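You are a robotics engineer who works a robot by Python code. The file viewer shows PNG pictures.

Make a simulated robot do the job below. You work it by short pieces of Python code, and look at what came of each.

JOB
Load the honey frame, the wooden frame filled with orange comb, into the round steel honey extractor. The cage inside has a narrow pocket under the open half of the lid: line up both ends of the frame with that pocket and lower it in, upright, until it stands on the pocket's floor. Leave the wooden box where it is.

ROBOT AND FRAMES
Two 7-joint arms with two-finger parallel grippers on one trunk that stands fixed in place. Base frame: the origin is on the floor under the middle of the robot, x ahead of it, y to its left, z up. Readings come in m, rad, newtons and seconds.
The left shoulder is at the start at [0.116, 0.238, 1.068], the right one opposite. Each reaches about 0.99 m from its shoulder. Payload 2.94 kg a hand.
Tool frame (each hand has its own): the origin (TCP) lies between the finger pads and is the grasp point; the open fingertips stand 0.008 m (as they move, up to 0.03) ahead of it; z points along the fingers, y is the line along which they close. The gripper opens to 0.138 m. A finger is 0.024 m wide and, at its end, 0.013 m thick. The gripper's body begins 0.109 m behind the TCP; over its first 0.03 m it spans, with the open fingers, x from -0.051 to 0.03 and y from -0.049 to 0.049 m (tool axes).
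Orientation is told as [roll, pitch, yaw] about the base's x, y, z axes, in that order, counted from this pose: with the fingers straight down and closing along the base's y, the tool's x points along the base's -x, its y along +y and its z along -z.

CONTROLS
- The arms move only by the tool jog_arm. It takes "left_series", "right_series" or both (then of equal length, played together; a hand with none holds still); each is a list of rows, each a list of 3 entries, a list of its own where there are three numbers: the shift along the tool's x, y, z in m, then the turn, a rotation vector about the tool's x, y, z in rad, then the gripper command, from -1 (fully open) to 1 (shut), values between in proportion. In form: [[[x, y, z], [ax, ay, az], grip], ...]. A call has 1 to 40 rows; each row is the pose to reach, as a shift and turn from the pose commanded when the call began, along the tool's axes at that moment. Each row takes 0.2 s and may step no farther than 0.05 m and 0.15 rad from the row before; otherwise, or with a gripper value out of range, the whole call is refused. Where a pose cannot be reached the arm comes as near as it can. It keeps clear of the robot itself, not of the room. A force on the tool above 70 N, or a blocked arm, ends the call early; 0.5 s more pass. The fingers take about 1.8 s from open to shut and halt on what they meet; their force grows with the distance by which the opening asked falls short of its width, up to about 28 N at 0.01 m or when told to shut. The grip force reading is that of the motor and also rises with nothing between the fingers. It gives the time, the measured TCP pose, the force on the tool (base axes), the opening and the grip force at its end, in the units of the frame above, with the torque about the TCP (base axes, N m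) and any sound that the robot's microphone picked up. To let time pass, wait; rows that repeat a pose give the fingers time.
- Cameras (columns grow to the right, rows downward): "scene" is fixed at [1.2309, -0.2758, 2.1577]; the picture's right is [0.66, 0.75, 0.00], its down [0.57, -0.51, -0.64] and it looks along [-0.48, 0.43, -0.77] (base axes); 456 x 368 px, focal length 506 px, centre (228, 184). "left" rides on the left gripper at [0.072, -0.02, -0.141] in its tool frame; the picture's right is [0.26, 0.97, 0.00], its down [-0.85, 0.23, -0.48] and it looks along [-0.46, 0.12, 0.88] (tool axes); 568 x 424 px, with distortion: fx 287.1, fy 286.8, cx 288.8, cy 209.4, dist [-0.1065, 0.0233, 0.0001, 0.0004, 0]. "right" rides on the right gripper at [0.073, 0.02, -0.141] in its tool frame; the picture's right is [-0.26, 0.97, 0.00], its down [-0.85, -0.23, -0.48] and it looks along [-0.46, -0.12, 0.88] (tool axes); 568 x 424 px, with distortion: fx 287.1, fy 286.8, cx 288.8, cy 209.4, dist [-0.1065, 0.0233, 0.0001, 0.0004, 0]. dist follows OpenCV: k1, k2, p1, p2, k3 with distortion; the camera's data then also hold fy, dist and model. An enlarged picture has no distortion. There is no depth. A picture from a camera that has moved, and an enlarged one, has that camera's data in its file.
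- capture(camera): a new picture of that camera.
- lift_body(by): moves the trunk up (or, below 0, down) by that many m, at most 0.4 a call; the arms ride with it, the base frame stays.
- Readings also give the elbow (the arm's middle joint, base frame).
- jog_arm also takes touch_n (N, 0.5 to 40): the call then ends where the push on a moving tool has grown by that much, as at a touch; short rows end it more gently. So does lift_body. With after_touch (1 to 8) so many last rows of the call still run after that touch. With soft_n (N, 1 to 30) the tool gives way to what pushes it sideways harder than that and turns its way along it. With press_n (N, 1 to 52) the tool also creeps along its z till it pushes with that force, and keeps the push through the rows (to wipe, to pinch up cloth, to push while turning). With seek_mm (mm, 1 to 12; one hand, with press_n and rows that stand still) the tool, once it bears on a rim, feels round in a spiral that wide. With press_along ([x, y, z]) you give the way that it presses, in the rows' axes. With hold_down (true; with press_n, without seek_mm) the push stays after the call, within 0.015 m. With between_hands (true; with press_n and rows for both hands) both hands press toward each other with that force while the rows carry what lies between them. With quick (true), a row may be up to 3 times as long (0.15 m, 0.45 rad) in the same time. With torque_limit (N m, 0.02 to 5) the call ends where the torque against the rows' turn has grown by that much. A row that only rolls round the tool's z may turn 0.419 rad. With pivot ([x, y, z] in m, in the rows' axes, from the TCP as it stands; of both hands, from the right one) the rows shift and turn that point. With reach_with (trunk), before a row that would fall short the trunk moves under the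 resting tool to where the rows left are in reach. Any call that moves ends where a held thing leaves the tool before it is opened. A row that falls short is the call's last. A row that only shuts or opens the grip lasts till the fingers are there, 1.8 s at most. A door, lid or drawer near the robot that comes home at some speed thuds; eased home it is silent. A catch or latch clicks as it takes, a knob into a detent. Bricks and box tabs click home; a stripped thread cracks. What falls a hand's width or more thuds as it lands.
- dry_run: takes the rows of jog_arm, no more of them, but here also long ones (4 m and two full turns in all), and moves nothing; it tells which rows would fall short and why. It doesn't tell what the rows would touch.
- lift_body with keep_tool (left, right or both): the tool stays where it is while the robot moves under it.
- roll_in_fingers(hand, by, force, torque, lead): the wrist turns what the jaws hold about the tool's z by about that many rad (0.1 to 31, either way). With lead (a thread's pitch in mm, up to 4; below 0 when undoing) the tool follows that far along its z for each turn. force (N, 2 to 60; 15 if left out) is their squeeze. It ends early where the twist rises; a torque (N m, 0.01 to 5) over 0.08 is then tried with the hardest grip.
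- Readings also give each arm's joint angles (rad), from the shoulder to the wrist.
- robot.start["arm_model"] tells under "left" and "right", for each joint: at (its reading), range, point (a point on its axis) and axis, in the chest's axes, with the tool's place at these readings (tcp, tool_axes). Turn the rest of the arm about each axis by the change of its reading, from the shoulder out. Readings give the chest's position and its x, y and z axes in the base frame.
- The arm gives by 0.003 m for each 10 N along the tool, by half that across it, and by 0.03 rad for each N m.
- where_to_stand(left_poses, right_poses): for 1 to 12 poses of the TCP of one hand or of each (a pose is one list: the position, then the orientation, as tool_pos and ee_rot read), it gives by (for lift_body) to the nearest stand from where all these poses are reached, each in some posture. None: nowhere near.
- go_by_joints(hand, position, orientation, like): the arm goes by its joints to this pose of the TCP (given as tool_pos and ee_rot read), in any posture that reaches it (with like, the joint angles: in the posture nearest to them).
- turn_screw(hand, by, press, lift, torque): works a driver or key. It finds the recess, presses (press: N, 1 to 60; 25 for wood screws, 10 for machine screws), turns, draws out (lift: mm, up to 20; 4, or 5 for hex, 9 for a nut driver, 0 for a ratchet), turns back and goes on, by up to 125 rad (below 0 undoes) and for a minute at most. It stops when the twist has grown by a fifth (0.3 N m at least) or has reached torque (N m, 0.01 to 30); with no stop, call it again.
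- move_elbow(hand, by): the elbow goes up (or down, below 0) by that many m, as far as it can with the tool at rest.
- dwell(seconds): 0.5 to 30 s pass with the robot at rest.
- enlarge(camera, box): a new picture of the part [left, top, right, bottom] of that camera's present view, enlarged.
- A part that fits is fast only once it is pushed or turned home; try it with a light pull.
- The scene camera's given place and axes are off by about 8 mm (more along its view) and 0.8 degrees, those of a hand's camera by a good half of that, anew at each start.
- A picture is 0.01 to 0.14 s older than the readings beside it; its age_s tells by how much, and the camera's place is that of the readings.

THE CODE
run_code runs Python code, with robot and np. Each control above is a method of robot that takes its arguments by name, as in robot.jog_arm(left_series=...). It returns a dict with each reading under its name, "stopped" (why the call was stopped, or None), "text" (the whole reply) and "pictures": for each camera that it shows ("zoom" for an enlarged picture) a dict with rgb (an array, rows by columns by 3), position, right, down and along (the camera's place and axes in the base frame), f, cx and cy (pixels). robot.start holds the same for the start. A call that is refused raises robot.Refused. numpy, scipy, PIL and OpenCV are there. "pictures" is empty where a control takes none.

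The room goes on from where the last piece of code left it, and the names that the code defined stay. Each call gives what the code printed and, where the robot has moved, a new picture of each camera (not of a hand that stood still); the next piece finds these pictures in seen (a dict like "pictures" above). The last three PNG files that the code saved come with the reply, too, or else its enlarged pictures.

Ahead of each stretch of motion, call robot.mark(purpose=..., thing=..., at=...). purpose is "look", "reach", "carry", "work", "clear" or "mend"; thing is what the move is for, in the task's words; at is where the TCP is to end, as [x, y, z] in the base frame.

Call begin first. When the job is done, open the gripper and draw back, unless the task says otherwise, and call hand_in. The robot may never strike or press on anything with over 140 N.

Request:
begin()

```text
The code runs in /workdir/runs/start0.
t: 0.0
left_tool_pos: [0.1944, 0.5567, 1.0735]
left_ee_rot: [0.0, -0.001, 0.0]
left_wrist_force: [0.1, -0.2, 0.3]
left_wrist_torque: [-0.01, -0.02, 0.02]
left_finger_gap: 0.138
left_finger_force: 0.2
left_joint angles: [2.26, 0.602, 1.346, 1.93, -2.208, -1.705, -2.204]
left_elbow: [0.4284, 0.3046, 1.2673]
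right_tool_pos: [0.4324, 0.0143, 0.9852]
right_ee_rot: [0.0, 0.002, 0.002]
right_wrist_force: [-0.3, 0.1, 0.5]
right_wrist_torque: [-0.02, 0.01, 0.01]
right_finger_gap: 0.138
right_finger_force: 0.1
right_joint angles: [1.847, 0.661, -0.949, 1.817, -1.316, 1.878, -1.525]
right_elbow: [0.4814, -0.3083, 1.1306]
trunk travel left (down, up): [-0.212, 0.522]
chest position: [0.0734, -0.0004, 1.0418]
chest axes: [[0.9791, -0.0001, -0.2034], [0.0, 1.0, -0.0002], [0.2034, 0.0002, 0.9791]]
at 0 s; pictures: scene, right, left
```

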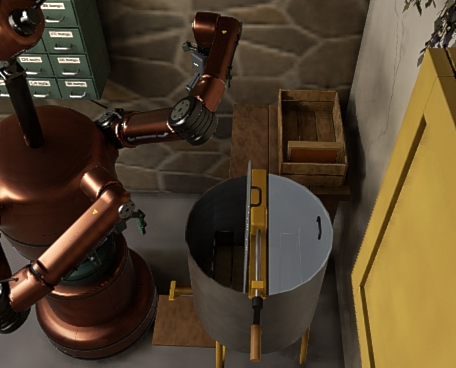

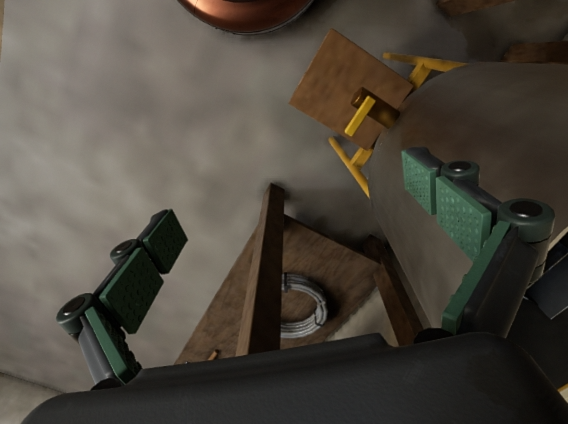

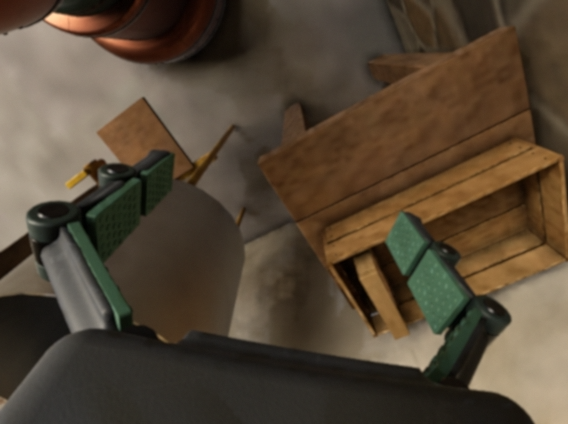

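```python
print(robot.start.keys())
for k,v in robot.start['pictures'].items():
    print(k,{a:(b if a!='rgb' else b.shape) for a,b in v.items()})
print(robot.start['arm_model'])
from PIL import Image
z1=robot.enlarge(camera='scene',box=[260,80,370,200])
z2=robot.enlarge(camera='scene',box=[175,150,345,310])
print({a:(b if a!='rgb' else b.shape) for a,b in z1['pictures']['zoom'].items()})
z3=robot.enlarge(camera='left',box=[300,120,568,360])
```

```text
dict_keys(['stopped', 'text', 't', 'left_tool_pos', 'left_ee_rot', 'left_wrist_force', 'left_wrist_torque', 'left_finger_gap', 'left_finger_force', 'left_joint angles', 'left_elbow', 'right_tool_pos', 'right_ee_rot', 'right_wrist_force', 'right_wrist_torque', 'right_finger_gap', 'right_finger_force', 'right_joint angles', 'right_elbow', 'trunk travel left (down, up)', 'chest position', 'chest axes', 'pictures', 'arm_model'])
scene {'position': array([ 1.2309, -0.2758,  2.1577]), 'right': array([0.6625, 0.749 , 0.    ]), 'down': array([ 0.5744, -0.508 , -0.6419]), 'along': array([-0.4808,  0.4253, -0.7668]), 'f': 505.5, 'cx': 228.0, 'cy': 184.0, 'age_s': 0.04, 'rgb': (368, 456, 3)}
right {'position': array([0.3586, 0.0358, 1.1277]), 'right': array([ 2.620e-01,  9.651e-01, -3.000e-04]), 'down': array([ 0.8493, -0.2305,  0.4748]), 'along': array([ 0.4582, -0.1247, -0.88  ]), 'f': 287.1, 'cx': 288.8, 'cy': 209.4, 'fy': 286.8, 'dist': array([-1.065e-01,  2.330e-02,  1.000e-04,  4.000e-04,  0.000e+00]), 'model': 'radial', 'age_s': 0.045, 'rgb': (424, 568, 3)}
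left {'position': array([0.1209, 0.5371, 1.2161]), 'right': array([-2.614e-01,  9.652e-01, -6.000e-04]), 'down': array([0.8486, 0.2301, 0.4763]), 'along': array([ 0.4599,  0.124 , -0.8793]), 'f': 287.1, 'cx': 288.8, 'cy': 209.4, 'fy': 286.8, 'dist': array([-1.065e-01,  2.330e-02,  1.000e-04,  4.000e-04,  0.000e+00]), 'model': 'radial', 'age_s': 0.037, 'rgb': (424, 568, 3)}
{'left': {'at': [2.26003, 0.60144, 1.346, 1.93051, -2.20732, -1.70449, -2.204], 'range': [[-1.15192, 2.96706], [-0.40143, 2.56563], [-2.56563, 2.56563], [0.03491, 2.51327], [-2.86234, 2.86234], [-2.00713, 2.00713], [-3.00197, 3.00197]], 'point': [[0.0196, 0.1747, 0.0001], [0.0364, 0.2381, 0.0343], [0.1192, 0.2498, 0.1093], [0.3007, 0.3053, 0.2928], [0.2519, 0.4067, 0.3169], [0.0589, 0.5557, 0.3088], [0.0701, 0.5558, 0.255]], 'axis': [[0.0002, -0.9553, -0.2957], [-0.6362, -0.2283, 0.737], [-0.7367, -0.1041, -0.6681], [-0.569, -0.4384, 0.6957], [0.6013, -0.7989, -0.0116], [0.7893, 0.5917, 0.1641], [-0.2032, -0.0004, 0.9791]], 'slides': [False, False, False, False, False, False, False], 'tcp': [0.1112, 0.5558, 0.0572], 'tool_axes': [[-0.9791, 0.0001, -0.2032], [0.0, 1.0, 0.0004], [0.2032, 0.0004, -0.9791]]}, 'right': {'at': [1.84638, 0.66235, -0.94981, 1.81741, -1.31615, 1.8785, -1.52489], 'range': [[-1.15192, 2.96706], [-0.40143, 2.56563], [-2.56563, 2.56563], [0.03491, 2.51327], [-2.86234, 2.86234], [-2.00713, 2.00713], [-3.00197, 3.00197]], 'point': [[0.0196, -0.1752, 0.0], [0.0406, -0.2409, 0.0266], [0.1417, -0.2705, 0.0657], [0.3812, -0.3106, 0.1691], [0.3983, -0.2063, 0.2147], [0.3097, 0.0143, 0.2693], [0.3208, 0.0144, 0.2154]], 'axis': [[-0.0001, -0.9554, 0.2953], [0.2724, -0.2841, -0.9193], [0.8997, -0.2635, 0.3481], [-0.42, -0.3052, 0.8547], [-0.1043, 0.9517, 0.2887], [-0.9782, -0.0458, -0.2024],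 [0.2026, 0.0011, -0.9793]], 'slides': [False, False, False, False, False, False, False], 'tcp': [0.3617, 0.0146, 0.0176], 'tool_axes': [[-0.9793, 0.0, -0.2026], [-0.0002, 1.0, 0.001], [0.2026, 0.0011, -0.9793]]}}
{'position': array([ 1.2309, -0.2758,  2.1577]), 'right': array([0.6625, 0.749 , 0.    ]), 'down': array([ 0.5744, -0.508 , -0.6419]), 'along': array([-0.4808,  0.4253, -0.7668]), 'f': 1550.3, 'cx': -38.8, 'cy': 318.9, 'age_s': 0.04, 'rgb': (368, 456, 3)}
at 0 s; pictures: 002_zoom.png, 003_zoom.png, 004_zoom.png
```

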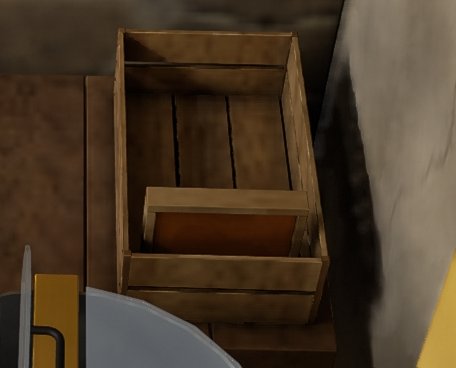

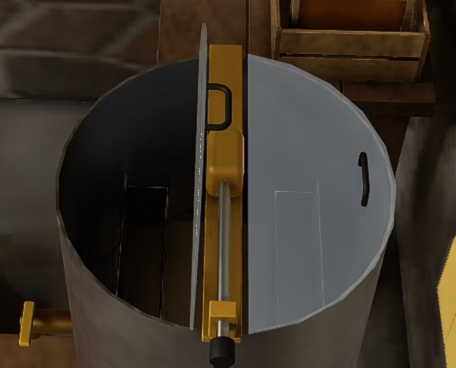

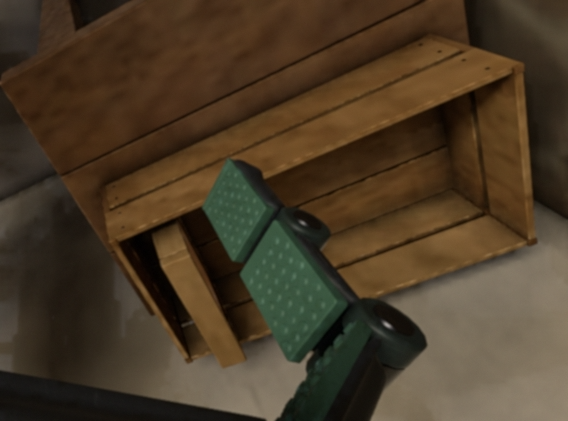

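```python
import cv2
from PIL import Image
def zoom(cam,box):
    return robot.enlarge(camera=cam,box=box)['pictures']['zoom']
def save(p,name,gamma=1.0,scale=2,gain=1.0):
    im=p['rgb'] if isinstance(p,dict) else p
    im=(np.clip(im/255.*gain,0,1)**gamma*255).astype(np.uint8)
    im=cv2.resize(im,None,fx=scale,fy=scale,interpolation=cv2.INTER_CUBIC)
    Image.fromarray(im).save(name)
def ray(p,u,v):
    if 'dist' in p:
        K=np.array([[p['f'],0,p['cx']],[0,p['fy'],p['cy']],[0,0,1]])
        x,y=cv2.undistortPoints(np.array([[[u,v]]],float),K,np.array(p['dist'])).ravel()
    else:
        x=(u-p['cx'])/p['f'];y=(v-p['cy'])/p.get('fy',p['f'])
    d=p['along']+x*p['right']+y*p['down']
    return np.array(p['position']),d/np.linalg.norm(d)
def atz(p,u,v,z):
    o,d=ray(p,u,v);return o+d*(z-o[2])/d[2]
def proj(p,X):
    X=np.array(X,float)-p['position']
    c=np.array([X@p['right'],X@p['down'],X@p['along']])
    x,y=c[0]/c[2],c[1]/c[2]
    if 'dist' in p:
        k1,k2,p1,p2,k3=p['dist'];r=x*x+y*y;s=1+k1*r+k2*r*r+k3*r**3
        x,y=x*s+2*p1*x*y+p2*(r+2*x*x),y*s+p1*(r+2*y*y)+2*p2*x*y
    return np.array([p['f']*x+p['cx'],p.get('fy',p['f'])*y+p['cy']])
def tri(obs):
    A=np.zeros((3,3));b=np.zeros(3);rs=[]
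    for p,u,v in obs:
        o,d=ray(p,u,v);M=np.eye(3)-np.outer(d,d);A+=M;b+=M@o;rs.append((o,M))
    X=np.linalg.solve(A,b)
    return X,[round(float(np.linalg.norm(M@(X-o))),4) for o,M in rs]
np.set_printoptions(precision=4,suppress=True)
S_frame=zoom('scene',[274,120,350,181])
S_pocket=zoom('scene',[180,215,280,296])
L_frame=zoom('left',[310,220,460,345])
save(S_frame,'a.png',0.7);save(S_pocket,'b.png',0.45);save(L_frame,'c.png',0.7)
for p in (S_frame,S_pocket,L_frame):print({a:(b if a!='rgb' else b.shape) for a,b in p.items()})
```

```text
{'position': array([ 1.2309, -0.2758,  2.1577]), 'right': array([0.6625, 0.749 , 0.    ]), 'down': array([ 0.5744, -0.508 , -0.6419]), 'along': array([-0.4808,  0.4253, -0.7668]), 'f': 3033.2, 'cx': -276.0, 'cy': 385.0, 'age_s': 0.04, 'rgb': (368, 456, 3)}
{'position': array([ 1.2309, -0.2758,  2.1577]), 'right': array([0.6625, 0.749 , 0.    ]), 'down': array([ 0.5744, -0.508 , -0.6419]), 'along': array([-0.4808,  0.4253, -0.7668]), 'f': 2296.8, 'cx': 218.9, 'cy': -140.8, 'age_s': 0.04, 'rgb': (368, 456, 3)}
{'position': array([0.1209, 0.5371, 1.2161]), 'right': array([-0.2614,  0.9652, -0.0006]), 'down': array([0.8486, 0.2301, 0.4763]), 'along': array([ 0.4599,  0.124 , -0.8793]), 'f': 904.6, 'cx': -36.2, 'cy': -33.4, 'age_s': 0.037, 'rgb': (421, 568, 3)}
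at 0 s; pictures: a.png, b.png, c.png
```

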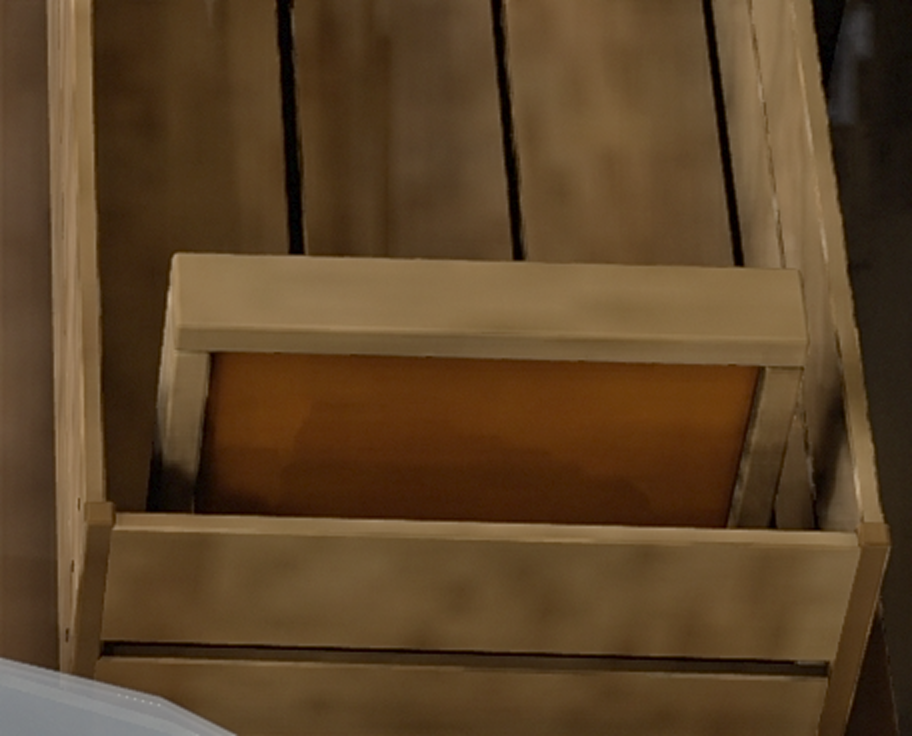

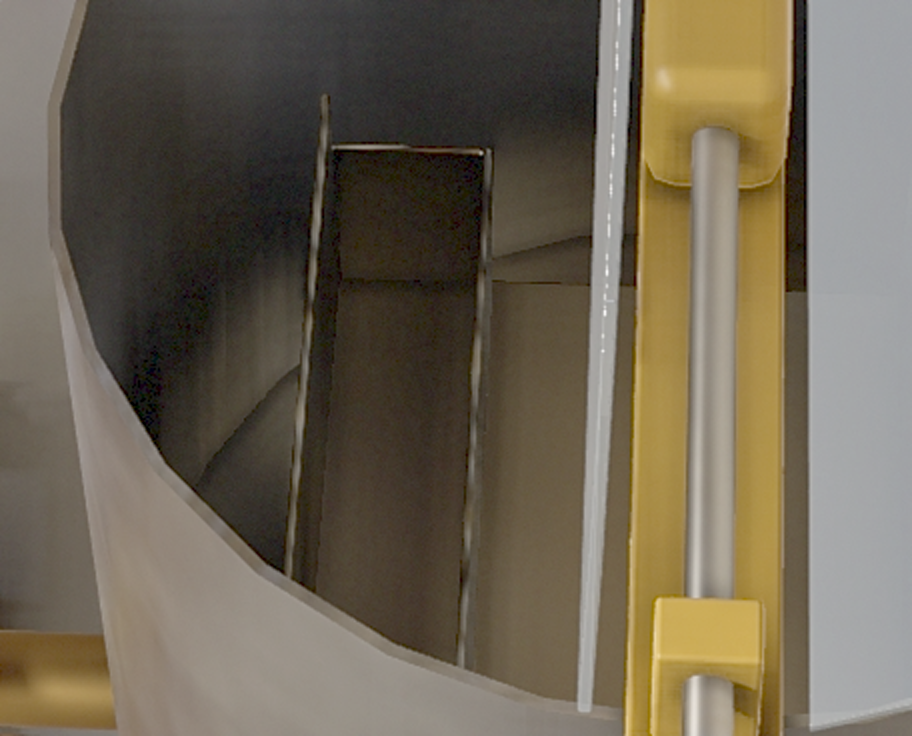

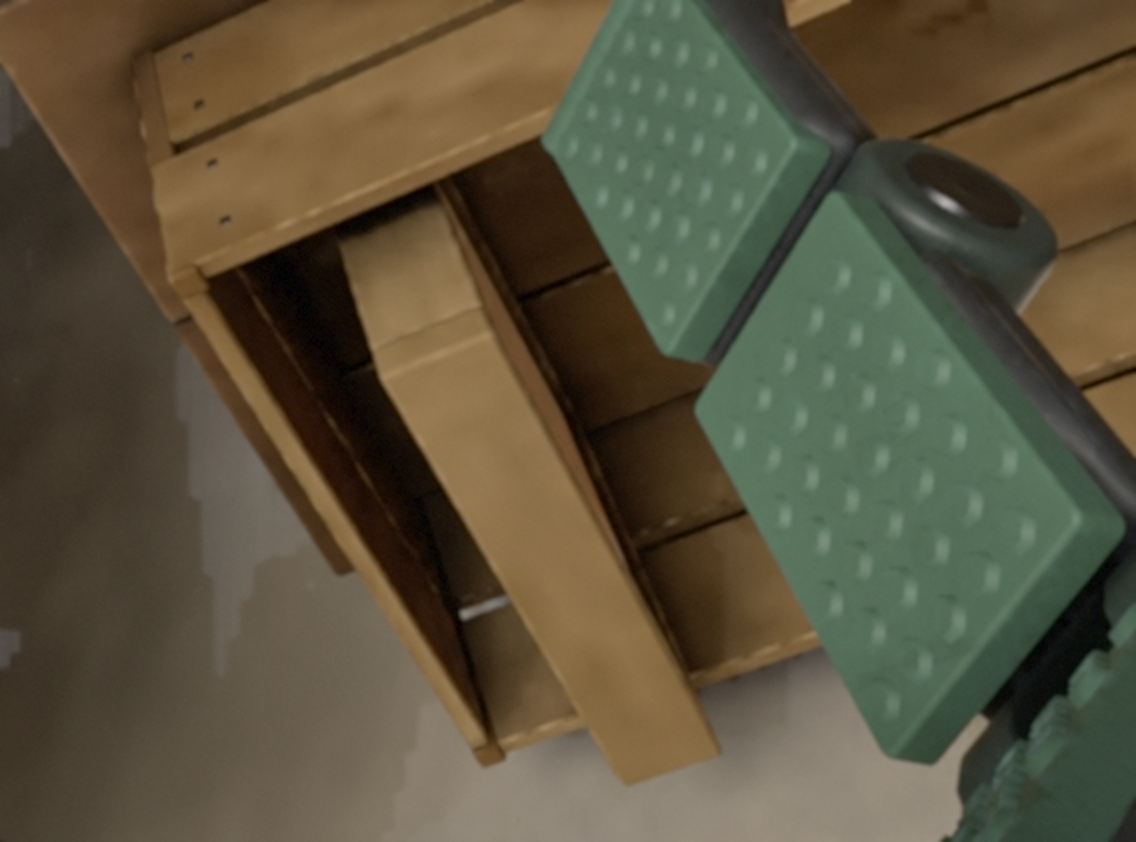

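```python
P={}
for n,a,b in [('nl',(179,326),(381,377)),('fl',(174,253),(495,335)),('nr',(806,343),(627,785)),('fr',(800,270),(720,753)),('box_nl',(99,512),(190,283)),('box_nr',(873,533),(489,755))]:
    P[n],e=tri([(S_frame,a[0]/2,a[1]/2),(L_frame,b[0]/2,b[1]/2)]);print(n,P[n],e)
print(np.linalg.norm(P['nl']-P['nr']),np.linalg.norm(P['fl']-P['fr']),np.linalg.norm(P['nl']-P['fl']),np.linalg.norm(P['nr']-P['fr']))
S_ex=zoom('scene',[170,150,350,368])
save(S_ex,'a.png',0.6,3)
S0=robot.start['pictures']['scene'];L0=robot.start['pictures']['left'];R0=robot.start['pictures']['right']
save(L0,'b.png',0.6);save(R0,'c.png',0.6)
```

```text
nl [0.4177 0.7424 0.8378] [0.0037, 0.0037]
fl [0.3949 0.7647 0.8383] [0.0049, 0.0049]
nr [0.5497 0.8759 0.8427] [0.0045, 0.0045]
fr [0.5285 0.8975 0.8429] [0.0041, 0.0041]
box_nl [0.4315 0.6984 0.7965] [0.003, 0.003]
box_nr [0.5951 0.8625 0.8028] [0.0029, 0.0029]
0.187759630715721 0.18836696286570337 0.03189547293582155 0.03020914884447192
at 0 s; pictures: a.png, b.png, c.png
```

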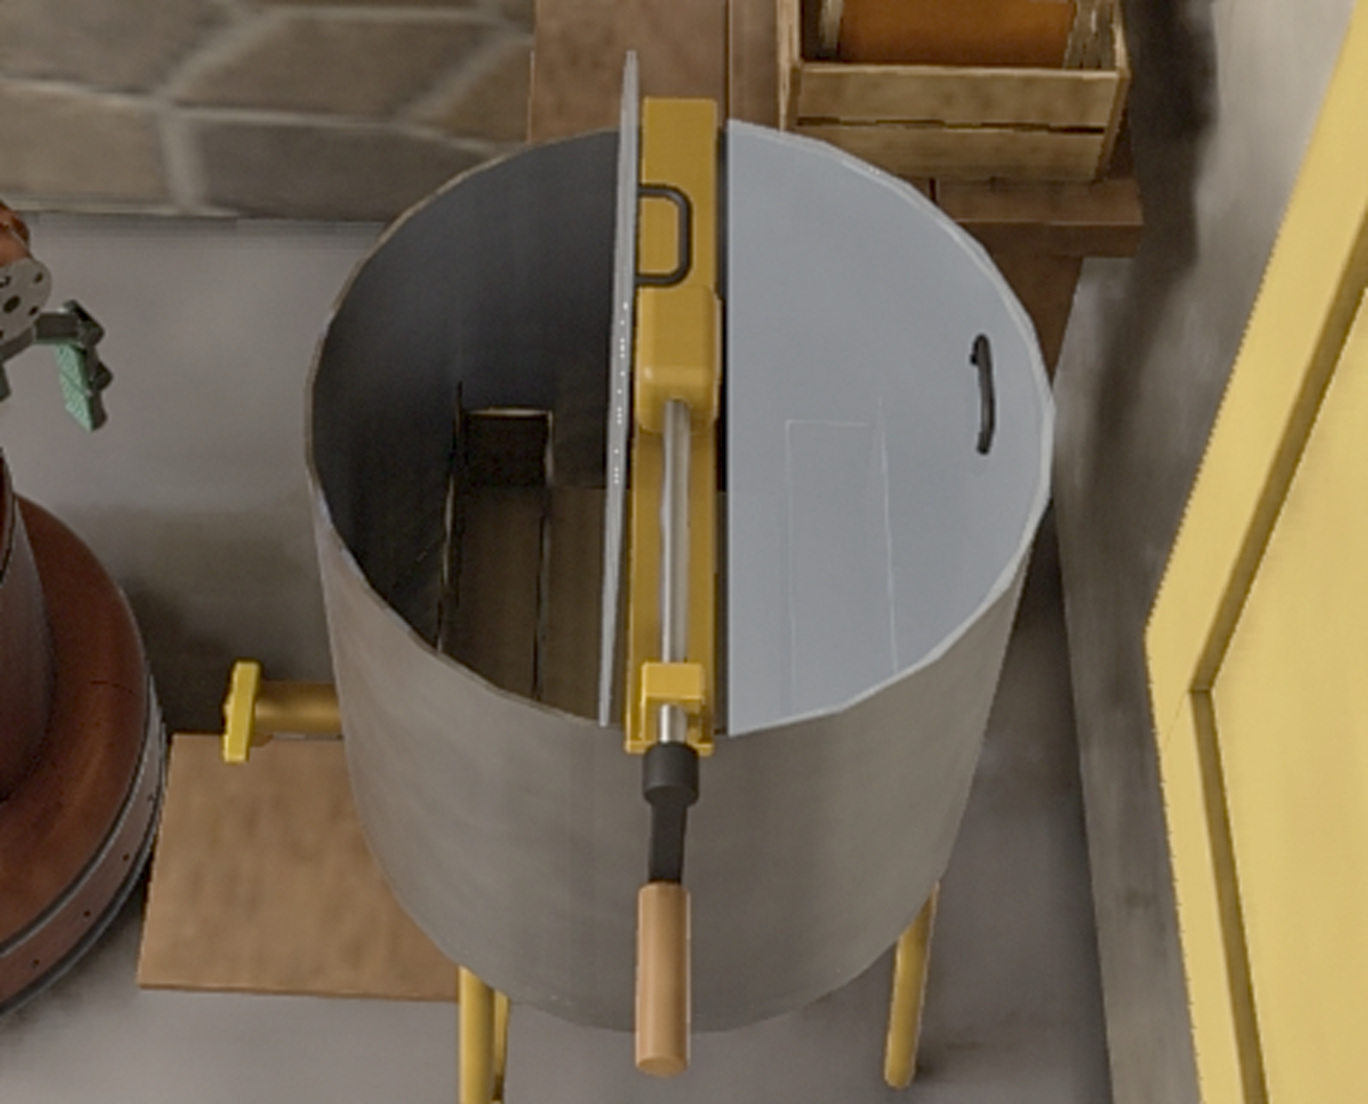

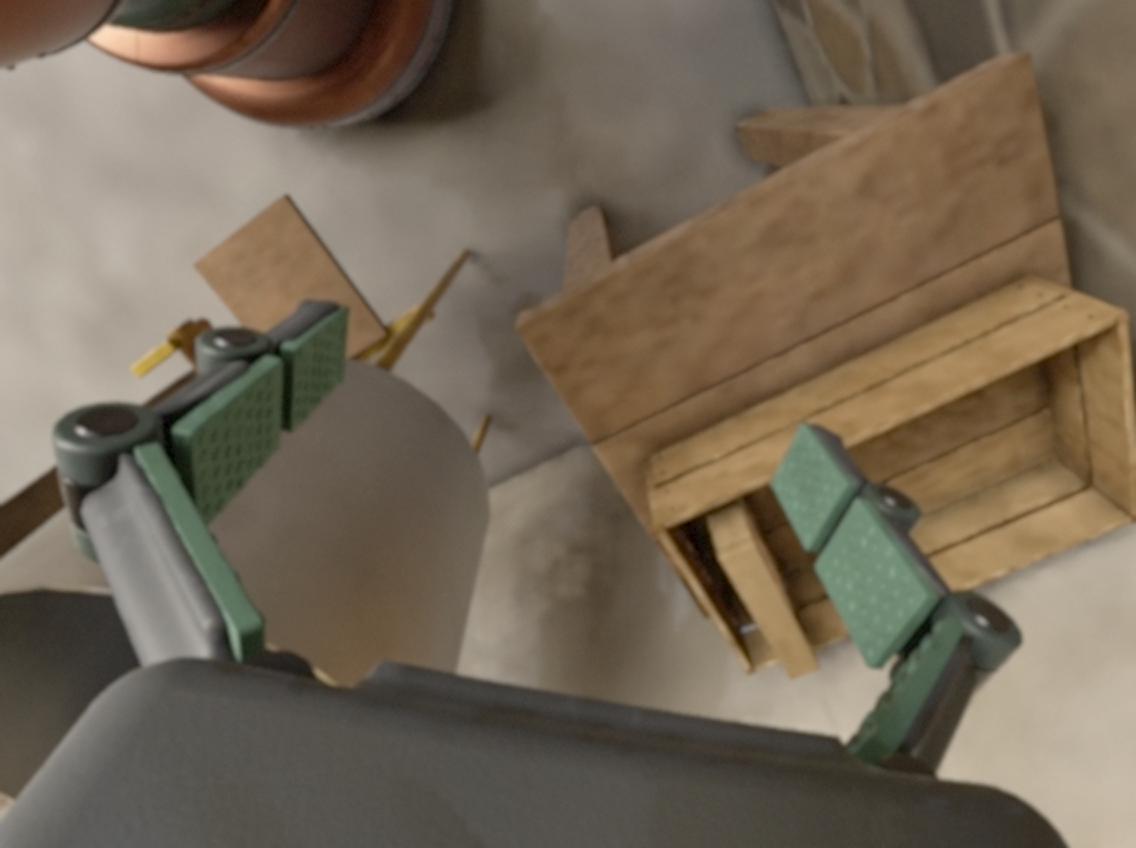

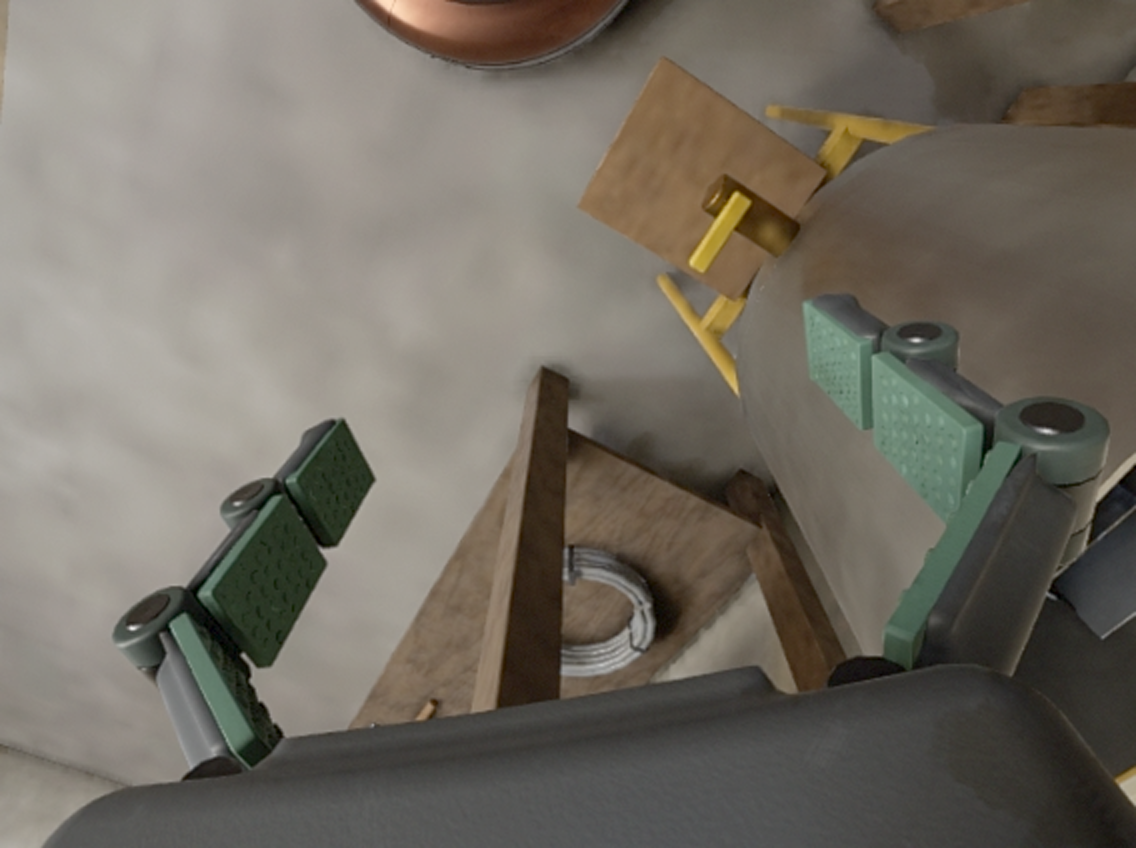

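```python
for n,a,b,c in [('b1',(174,735),(665,58),(287,196)),('b2',(139,985),(580,206),(195,264))]:
    print(n,tri([(S_ex,a[0]/3,a[1]/3),(R0,b[0]/2,b[1]/2),(L0,c[0]/2,c[1]/2)]),tri([(R0,b[0]/2,b[1]/2),(L0,c[0]/2,c[1]/2)]))
from scipy.optimize import least_squares
rim=[(305,420),(320,335),(365,258),(440,183),(530,142),(315,495),(350,580),(430,655),(520,702),(600,724),(840,712),(930,665),(1010,590),(1045,505),(1055,415),(1035,325),(985,245),(910,180),(820,140)]
for z in (0.8,0.85,0.9,0.95):
    Q=np.array([atz(S_ex,u/3,v/3,z)[:2] for u,v in rim])
    r=least_squares(lambda x:np.linalg.norm(Q-x[:2],axis=1)-x[2],[.7,.4,.2])
    c=r.x
    out=[]
    for p,u,v in [(L0,480/2,570/2),(L0,465/2,650/2),(R0,800/2,540/2),(R0,1050/2,125/2)]:
        o,d=ray(p,u,v);d2=d[:2]/np.linalg.norm(d[:2]);w=c[:2]-o[:2]
        out.append(abs(w[0]*d2[1]-w[1]*d2[0]))
    print(z,c,np.abs(r.fun).max(),np.array(out),[np.linalg.norm(atz(p,u/2,v/2,z)[:2]-c[:2]).round(3) for p,u,v in [(L0,40,590),(R0,1120,475),(R0,1040,610)]])
save(zoom('right',[470,200,568,424]),'a.png',0.5)
save(zoom('left',[0,250,200,424]),'b.png',0.5)
save(zoom('scene',[250,215,350,296]),'c.png',1.2)
```

```text
b1 (array([0.3282, 0.1499, 0.3354]), [0.0093, 0.0104, 0.0065]) (array([0.3221, 0.1528, 0.3593]), [0.0016, 0.0016])
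b2 (array([0.4716, 0.0062, 0.3313]), [0.0114, 0.009, 0.01]) (array([0.4602, 0.0113, 0.3585]), [0.0003, 0.0003])
0.8 [0.5891 0.4285 0.2414] 0.006144884865524808 [0.121  0.1223 0.3166 0.1296] [np.float64(0.369), np.float64(0.11), np.float64(0.249)]
0.85 [0.6128 0.4026 0.2325] 0.005918586945571486 [0.1476 0.1489 0.2853 0.1588] [np.float64(0.271), np.float64(0.085), np.float64(0.18)]
0.9 [0.6364 0.3766 0.2236] 0.005692289340600232 [0.1741 0.1755 0.254  0.188 ] [np.float64(0.203), np.float64(0.12), np.float64(0.144)]
0.95 [0.66   0.3507 0.2147] 0.0054659918167072885 [0.2007 0.2021 0.2227 0.2171] [np.float64(0.199), np.float64(0.183), np.float64(0.165)]
at 0 s; pictures: a.png, b.png, c.png
```

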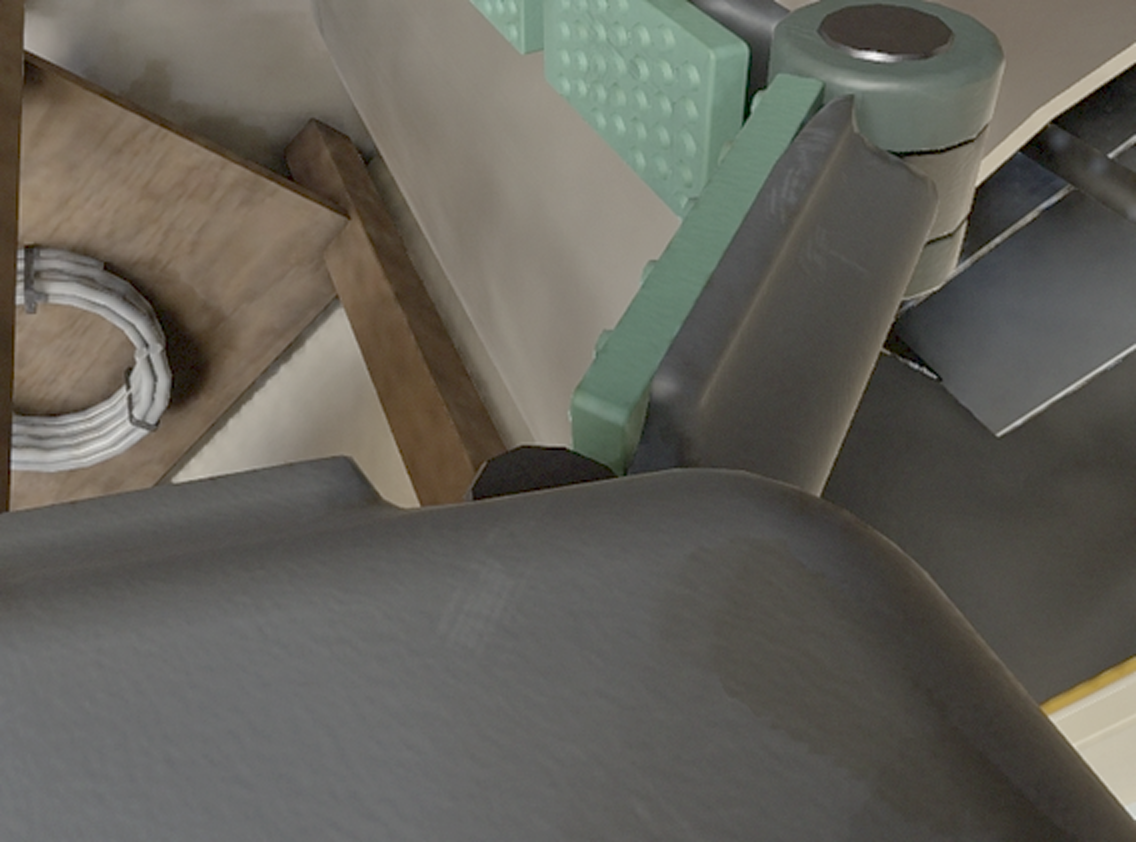

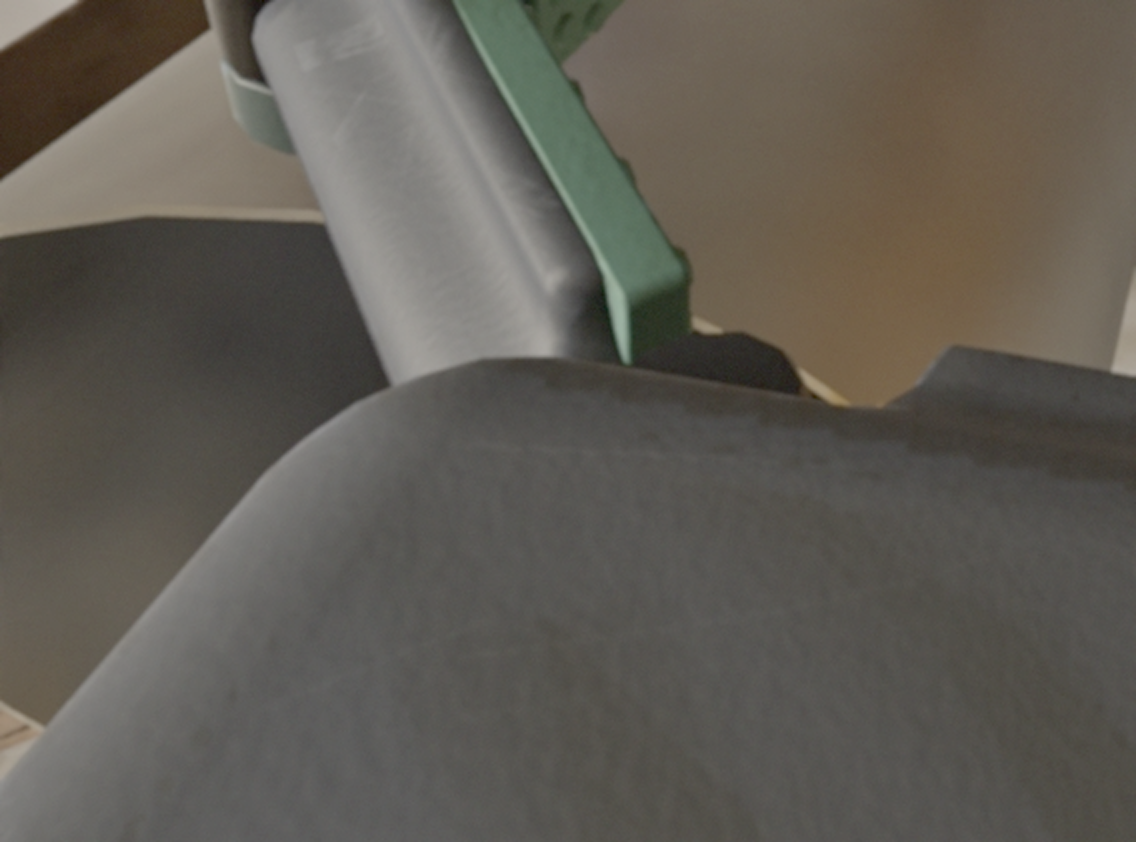

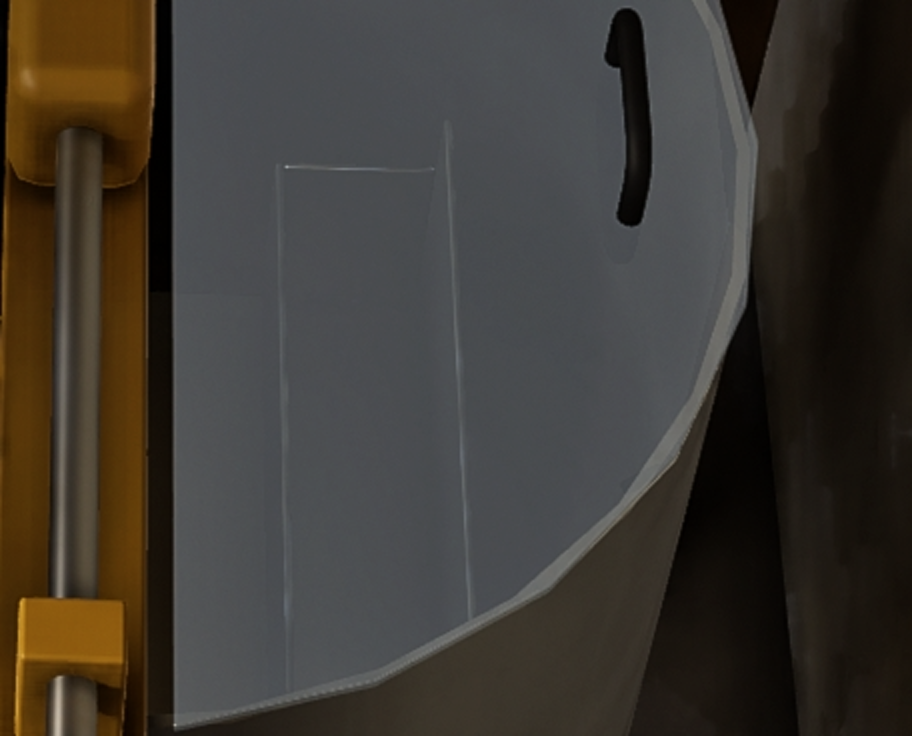

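```python
R_pk=zoom('right',[470,200,568,424]);L_rim=zoom('left',[0,250,200,424]);S_pk2=zoom('scene',[250,215,350,296])
S_rh=zoom('scene',[95,185,171,246]);S_box=zoom('scene',[220,80,370,205]);L_box=zoom('left',[240,10,568,350])
save(S_rh,'a.png',0.6);save(S_box,'b.png',0.6,3);save(L_box,'c.png',0.7,2)
```

```text
at 0 s; pictures: a.png, b.png, c.png
```

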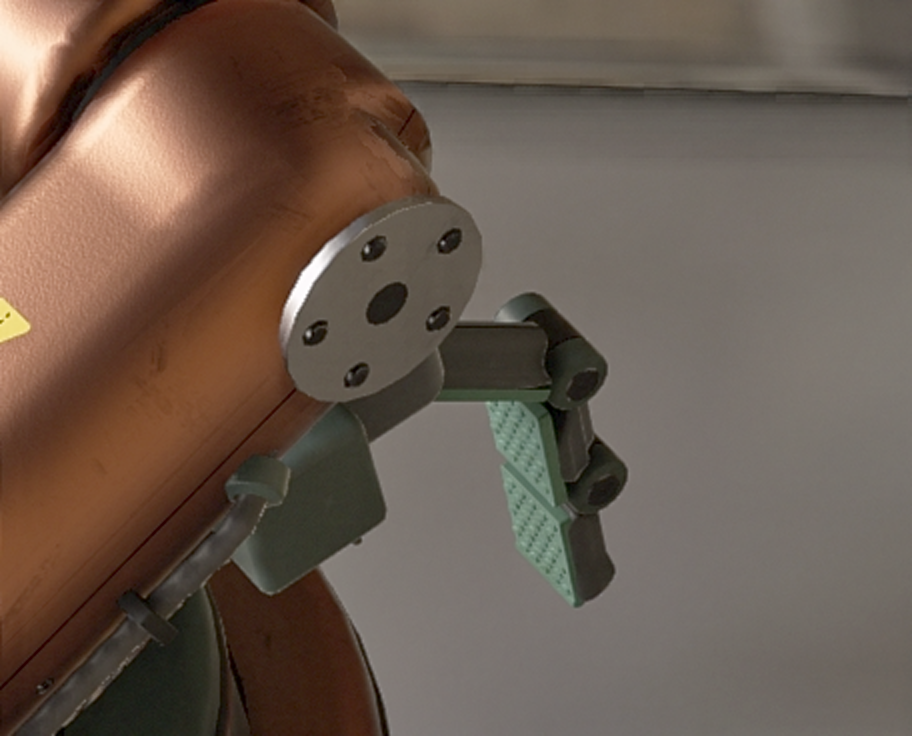

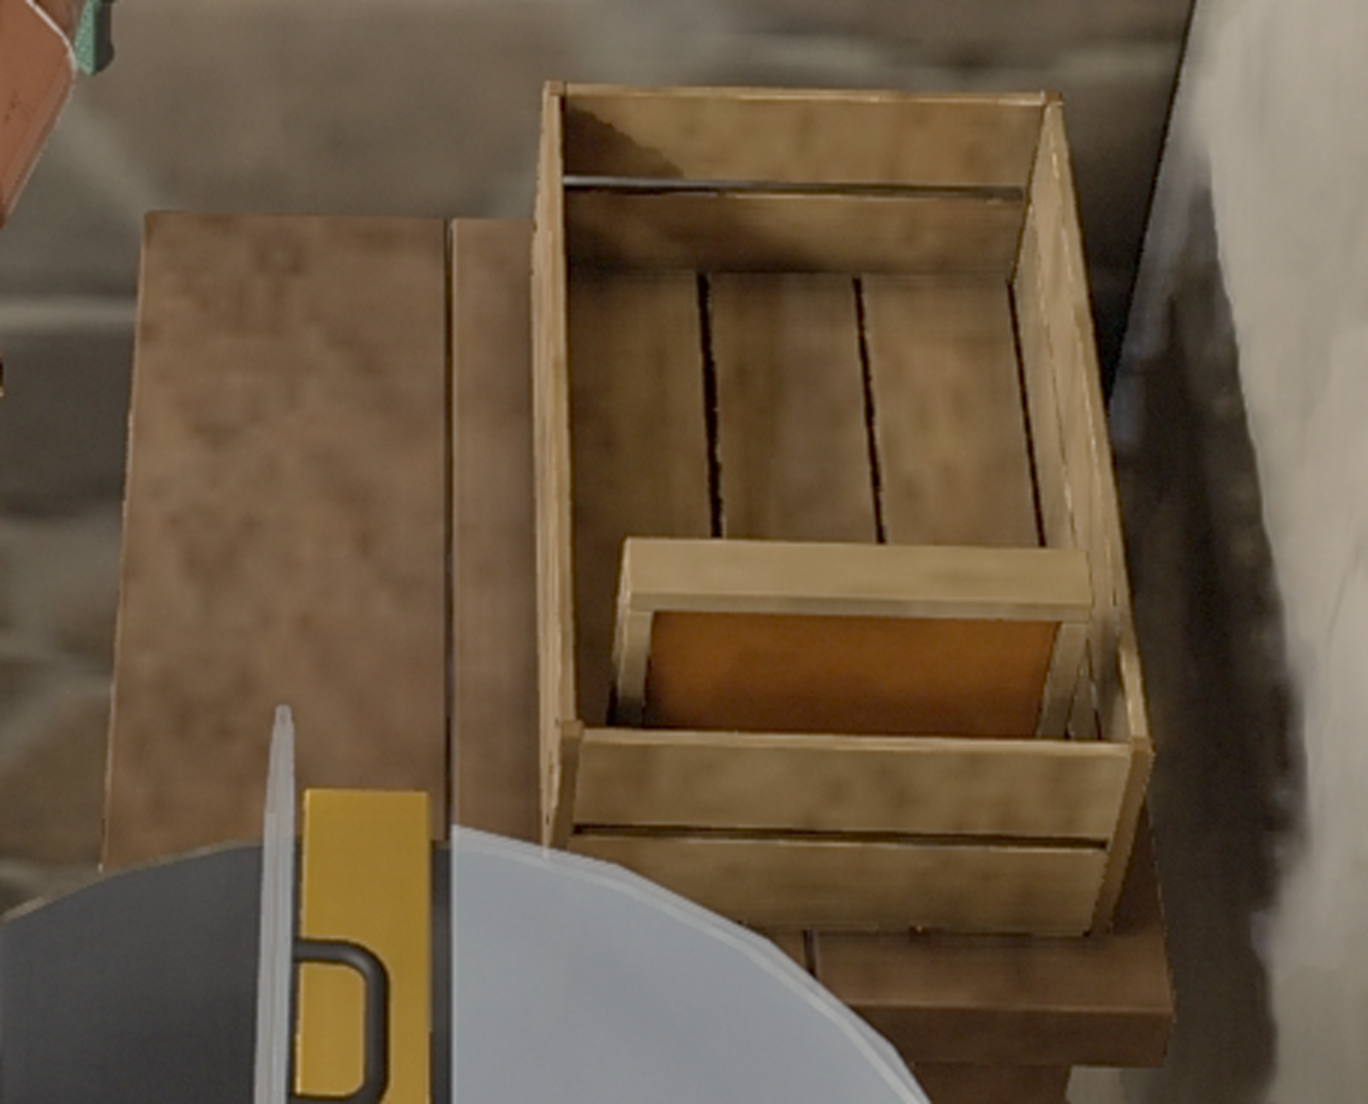

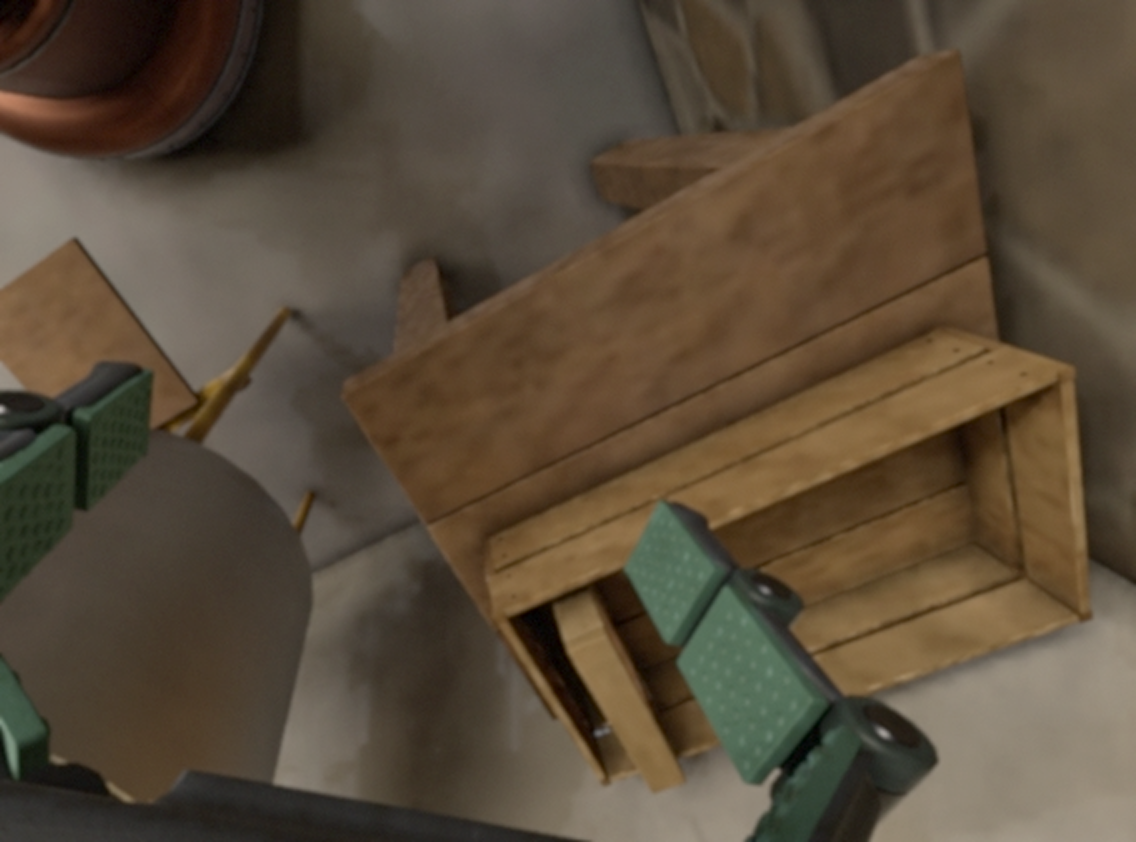

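```python
from scipy.spatial.transform import Rotation as Rot
def corr(p,c):
    # c: 6 params in camera axes (shift, rotvec)
    B=np.array([p['right'],p['down'],p['along']]).T
    U,_,Vt=np.linalg.svd(B);B=U@Vt
    B2=B@Rot.from_rotvec(c[3:]).as_matrix()
    q=dict(p);q['position']=p['position']+B@c[:3];q['right'],q['down'],q['along']=B2.T
    return q
def O(cam,p,u,v,s): return (cam,p,(u+.5)/s-.5+.5,(v+.5)/s-.5+.5)
feats={}
for n,a,b in [('nl',(179,326),(381,377)),('fl',(174,253),(495,335)),('nr',(806,343),(627,785)),('fr',(800,270),(720,753)),('box_nl',(99,512),(190,283)),('box_nr',(873,533),(489,755))]:
    feats[n]=[O(0,S_frame,*a,2),O(1,L_frame,*b,2)]
for n,a,b in [('box_fl',(555,88),(1066,372)),('box_fr',(1052,98),(1084,614)),('t1',(147,212),(961,54)),('t2',(449,219),(987,256)),('t3',(1172,1012),(552,719)),('floor_fr',(1012,281),(973,543))]:
    feats[n]=[O(0,S_box,*a,3),O(1,L_box,*b,2)]
for n,a,b,c in [('b1',(174,735),(665,58),(287,196)),('b2',(139,985),(580,206),(195,264))]:
    feats[n]=[O(0,S_ex,*a,3),O(2,R0,*b,2),O(1,L0,*c,2)]
feats['tipa']=[O(0,S_rh,515,545,2),O(2,R0,803,303,2)]
feats['tipb']=[O(0,S_rh,573,604,2),O(2,R0,807,375,2)]
known={'tipa':[0.4204,0.0833,0.9772],'tipb':[0.4444,0.0833,0.9772]}
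levels=[['nl','fl','nr','fr'],['box_nl','box_nr','box_fl','box_fr'],['t1','t2','t3'],['b1','b2']]
def BA(feats,known,levels,extra=None):
    names=list(feats)
    X0=np.array([tri([o[1:] for o in feats[n]])[0] for n in names])
    sig=np.array([[.005,.005,.008]+[.008]*3,[.003]*3+[.005]*3,[.003]*3+[.005]*3])
    def res(x):
        C=x[:18].reshape(3,6);X=dict(zip(names,x[18:].reshape(-1,3)));r=list((C/sig).ravel())
        for n in names:
            for cam,p,u,v in feats[n]:
                s=max(0.8,p['f']*(0.0005 if cam==0 else 0.0015))
                r+=list((proj(corr(p,C[cam]),X[n])-[u,v])/s)
        for n in known:r+=list((X[n]-known[n])/.003)
        for L in levels:
            z=np.array([X[n][2] for n in L]);r+=list((z-z.mean())/.001)
        if extra:r+=list(extra(C,X))
        return np.array(r)
    s=least_squares(res,np.r_[np.zeros(18),X0.ravel()],loss='soft_l1',x_scale=0.01)
    return s.x[:18].reshape(3,6),dict(zip(names,s.x[18:].reshape(-1,3))),s
C,X,s=BA(feats,known,levels)
print(C,s.cost,len(s.fun))
for n in X:print(n,X[n],[ (proj(corr(p,C[c]),X[n])-[u,v]).round(1) for c,p,u,v in feats[n]])
Sx=corr(S_ex,C[0])
for z in (0.92,0.94,0.96,0.98):
    Q=np.array([atz(Sx,u/3,v/3,z)[:2] for u,v in rim])
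    r=least_squares(lambda x:np.linalg.norm(Q-x[:2],axis=1)-x[2],[.7,.4,.2]);c=r.x
    out=[]
    for k,p,u,v in [(1,L0,480/2,570/2),(1,L0,465/2,650/2),(2,R0,800/2,540/2),(2,R0,1050/2,125/2)]:
        o,d=ray(corr(p,C[k]),u,v);d2=d[:2]/np.linalg.norm(d[:2]);w=c[:2]-o[:2]
        out.append(abs(w[0]*d2[1]-w[1]*d2[0]))
    print(z,c,np.array(out),np.array([np.linalg.norm(atz(corr(p,C[k]),u/2,v/2,z)[:2]-c[:2]) for k,p,u,v in [(1,L_rim,150,208),(1,L_rim,820,378),(2,R_pk,1040,110),(2,R_pk,1130,42)]]))
```

```text
[[-0.0052 -0.0003  0.0014  0.0115 -0.0013  0.0166]
 [-0.0004 -0.0002 -0.0029  0.0014  0.0002 -0.0029]
 [ 0.0002  0.0024 -0.0009  0.0019 -0.0003 -0.0005]] 10.284910626397352 105
nl [0.4074 0.7392 0.8529] [array([-0.8,  0.4]), array([0.4, 0.6])]
fl [0.3854 0.7616 0.8533] [array([ 0.6, -0.2]), array([-0.3, -0.4])]
nr [0.5399 0.8732 0.8531] [array([ 0.7, -1.2]), array([-0.8, -0.5])]
fr [0.5192 0.8947 0.8531] [array([-0.2,  0.3]), array([0.2, 0.1])]
box_nl [0.4205 0.6957 0.8126] [array([-0.1,  0.6]), array([ 0.3, -0.1])]
box_nr [0.5846 0.8597 0.8128] [array([-0. ,  0.8]), array([ 0.4, -0.3])]
box_fl [0.1275 0.9886 0.8118] [array([-0.6, -0.2]), array([0.1, 0.7])]
box_fr [0.2924 1.1527 0.812 ] [array([-0.4,  0.3]), array([0.4, 0.7])]
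t1 [-0.0389  0.8826  0.6942] [array([ 0.6, -0.4]), array([-0.5, -0.4])]
t2 [0.0671 0.9887 0.6942] [array([ 0.3, -0.4]), array([-0.4, -0.3])]
t3 [0.6345 0.8494 0.6942] [array([-0.1,  0.1]), array([0.2, 0.2])]
floor_fr [0.2938 1.1471 0.7035] [array([-0. ,  0.1]), array([0.1, 0.1])]
b1 [0.3208 0.1522 0.3631] [array([1.1, 0.7]), array([ 0. , -0.4]), array([-0.3, -0.7])]
b2 [0.4607 0.0112 0.3627] [array([-0. , -0.3]), array([-0.1,  0.1]), array([-0.2,  0.3])]
tipa [0.4213 0.0843 0.9755] [array([ 0.2, -0.7]), array([-0.2,  0.1])]
tipb [0.4443 0.084  0.9749] [array([-0.7,  0.3]), array([0.2, 0.1])]
0.92 [0.6247 0.3729 0.2221] [0.1773 0.1789 0.2539 0.1768] [0.1868 0.0936 0.1379 0.1324]
0.94 [0.6344 0.3624 0.2185] [0.1881 0.1897 0.2411 0.1888] [0.1844 0.1341 0.1618 0.159 ]
0.96 [0.6441 0.3518 0.2149] [0.1989 0.2005 0.2284 0.2008] [0.1948 0.1757 0.1875 0.1866]
0.98 [0.6539 0.3413 0.2113] [0.2098 0.2114 0.2156 0.2127] [0.2162 0.2177 0.2145 0.2146]
at 0 s; pictures: none, as the robot has not moved
```

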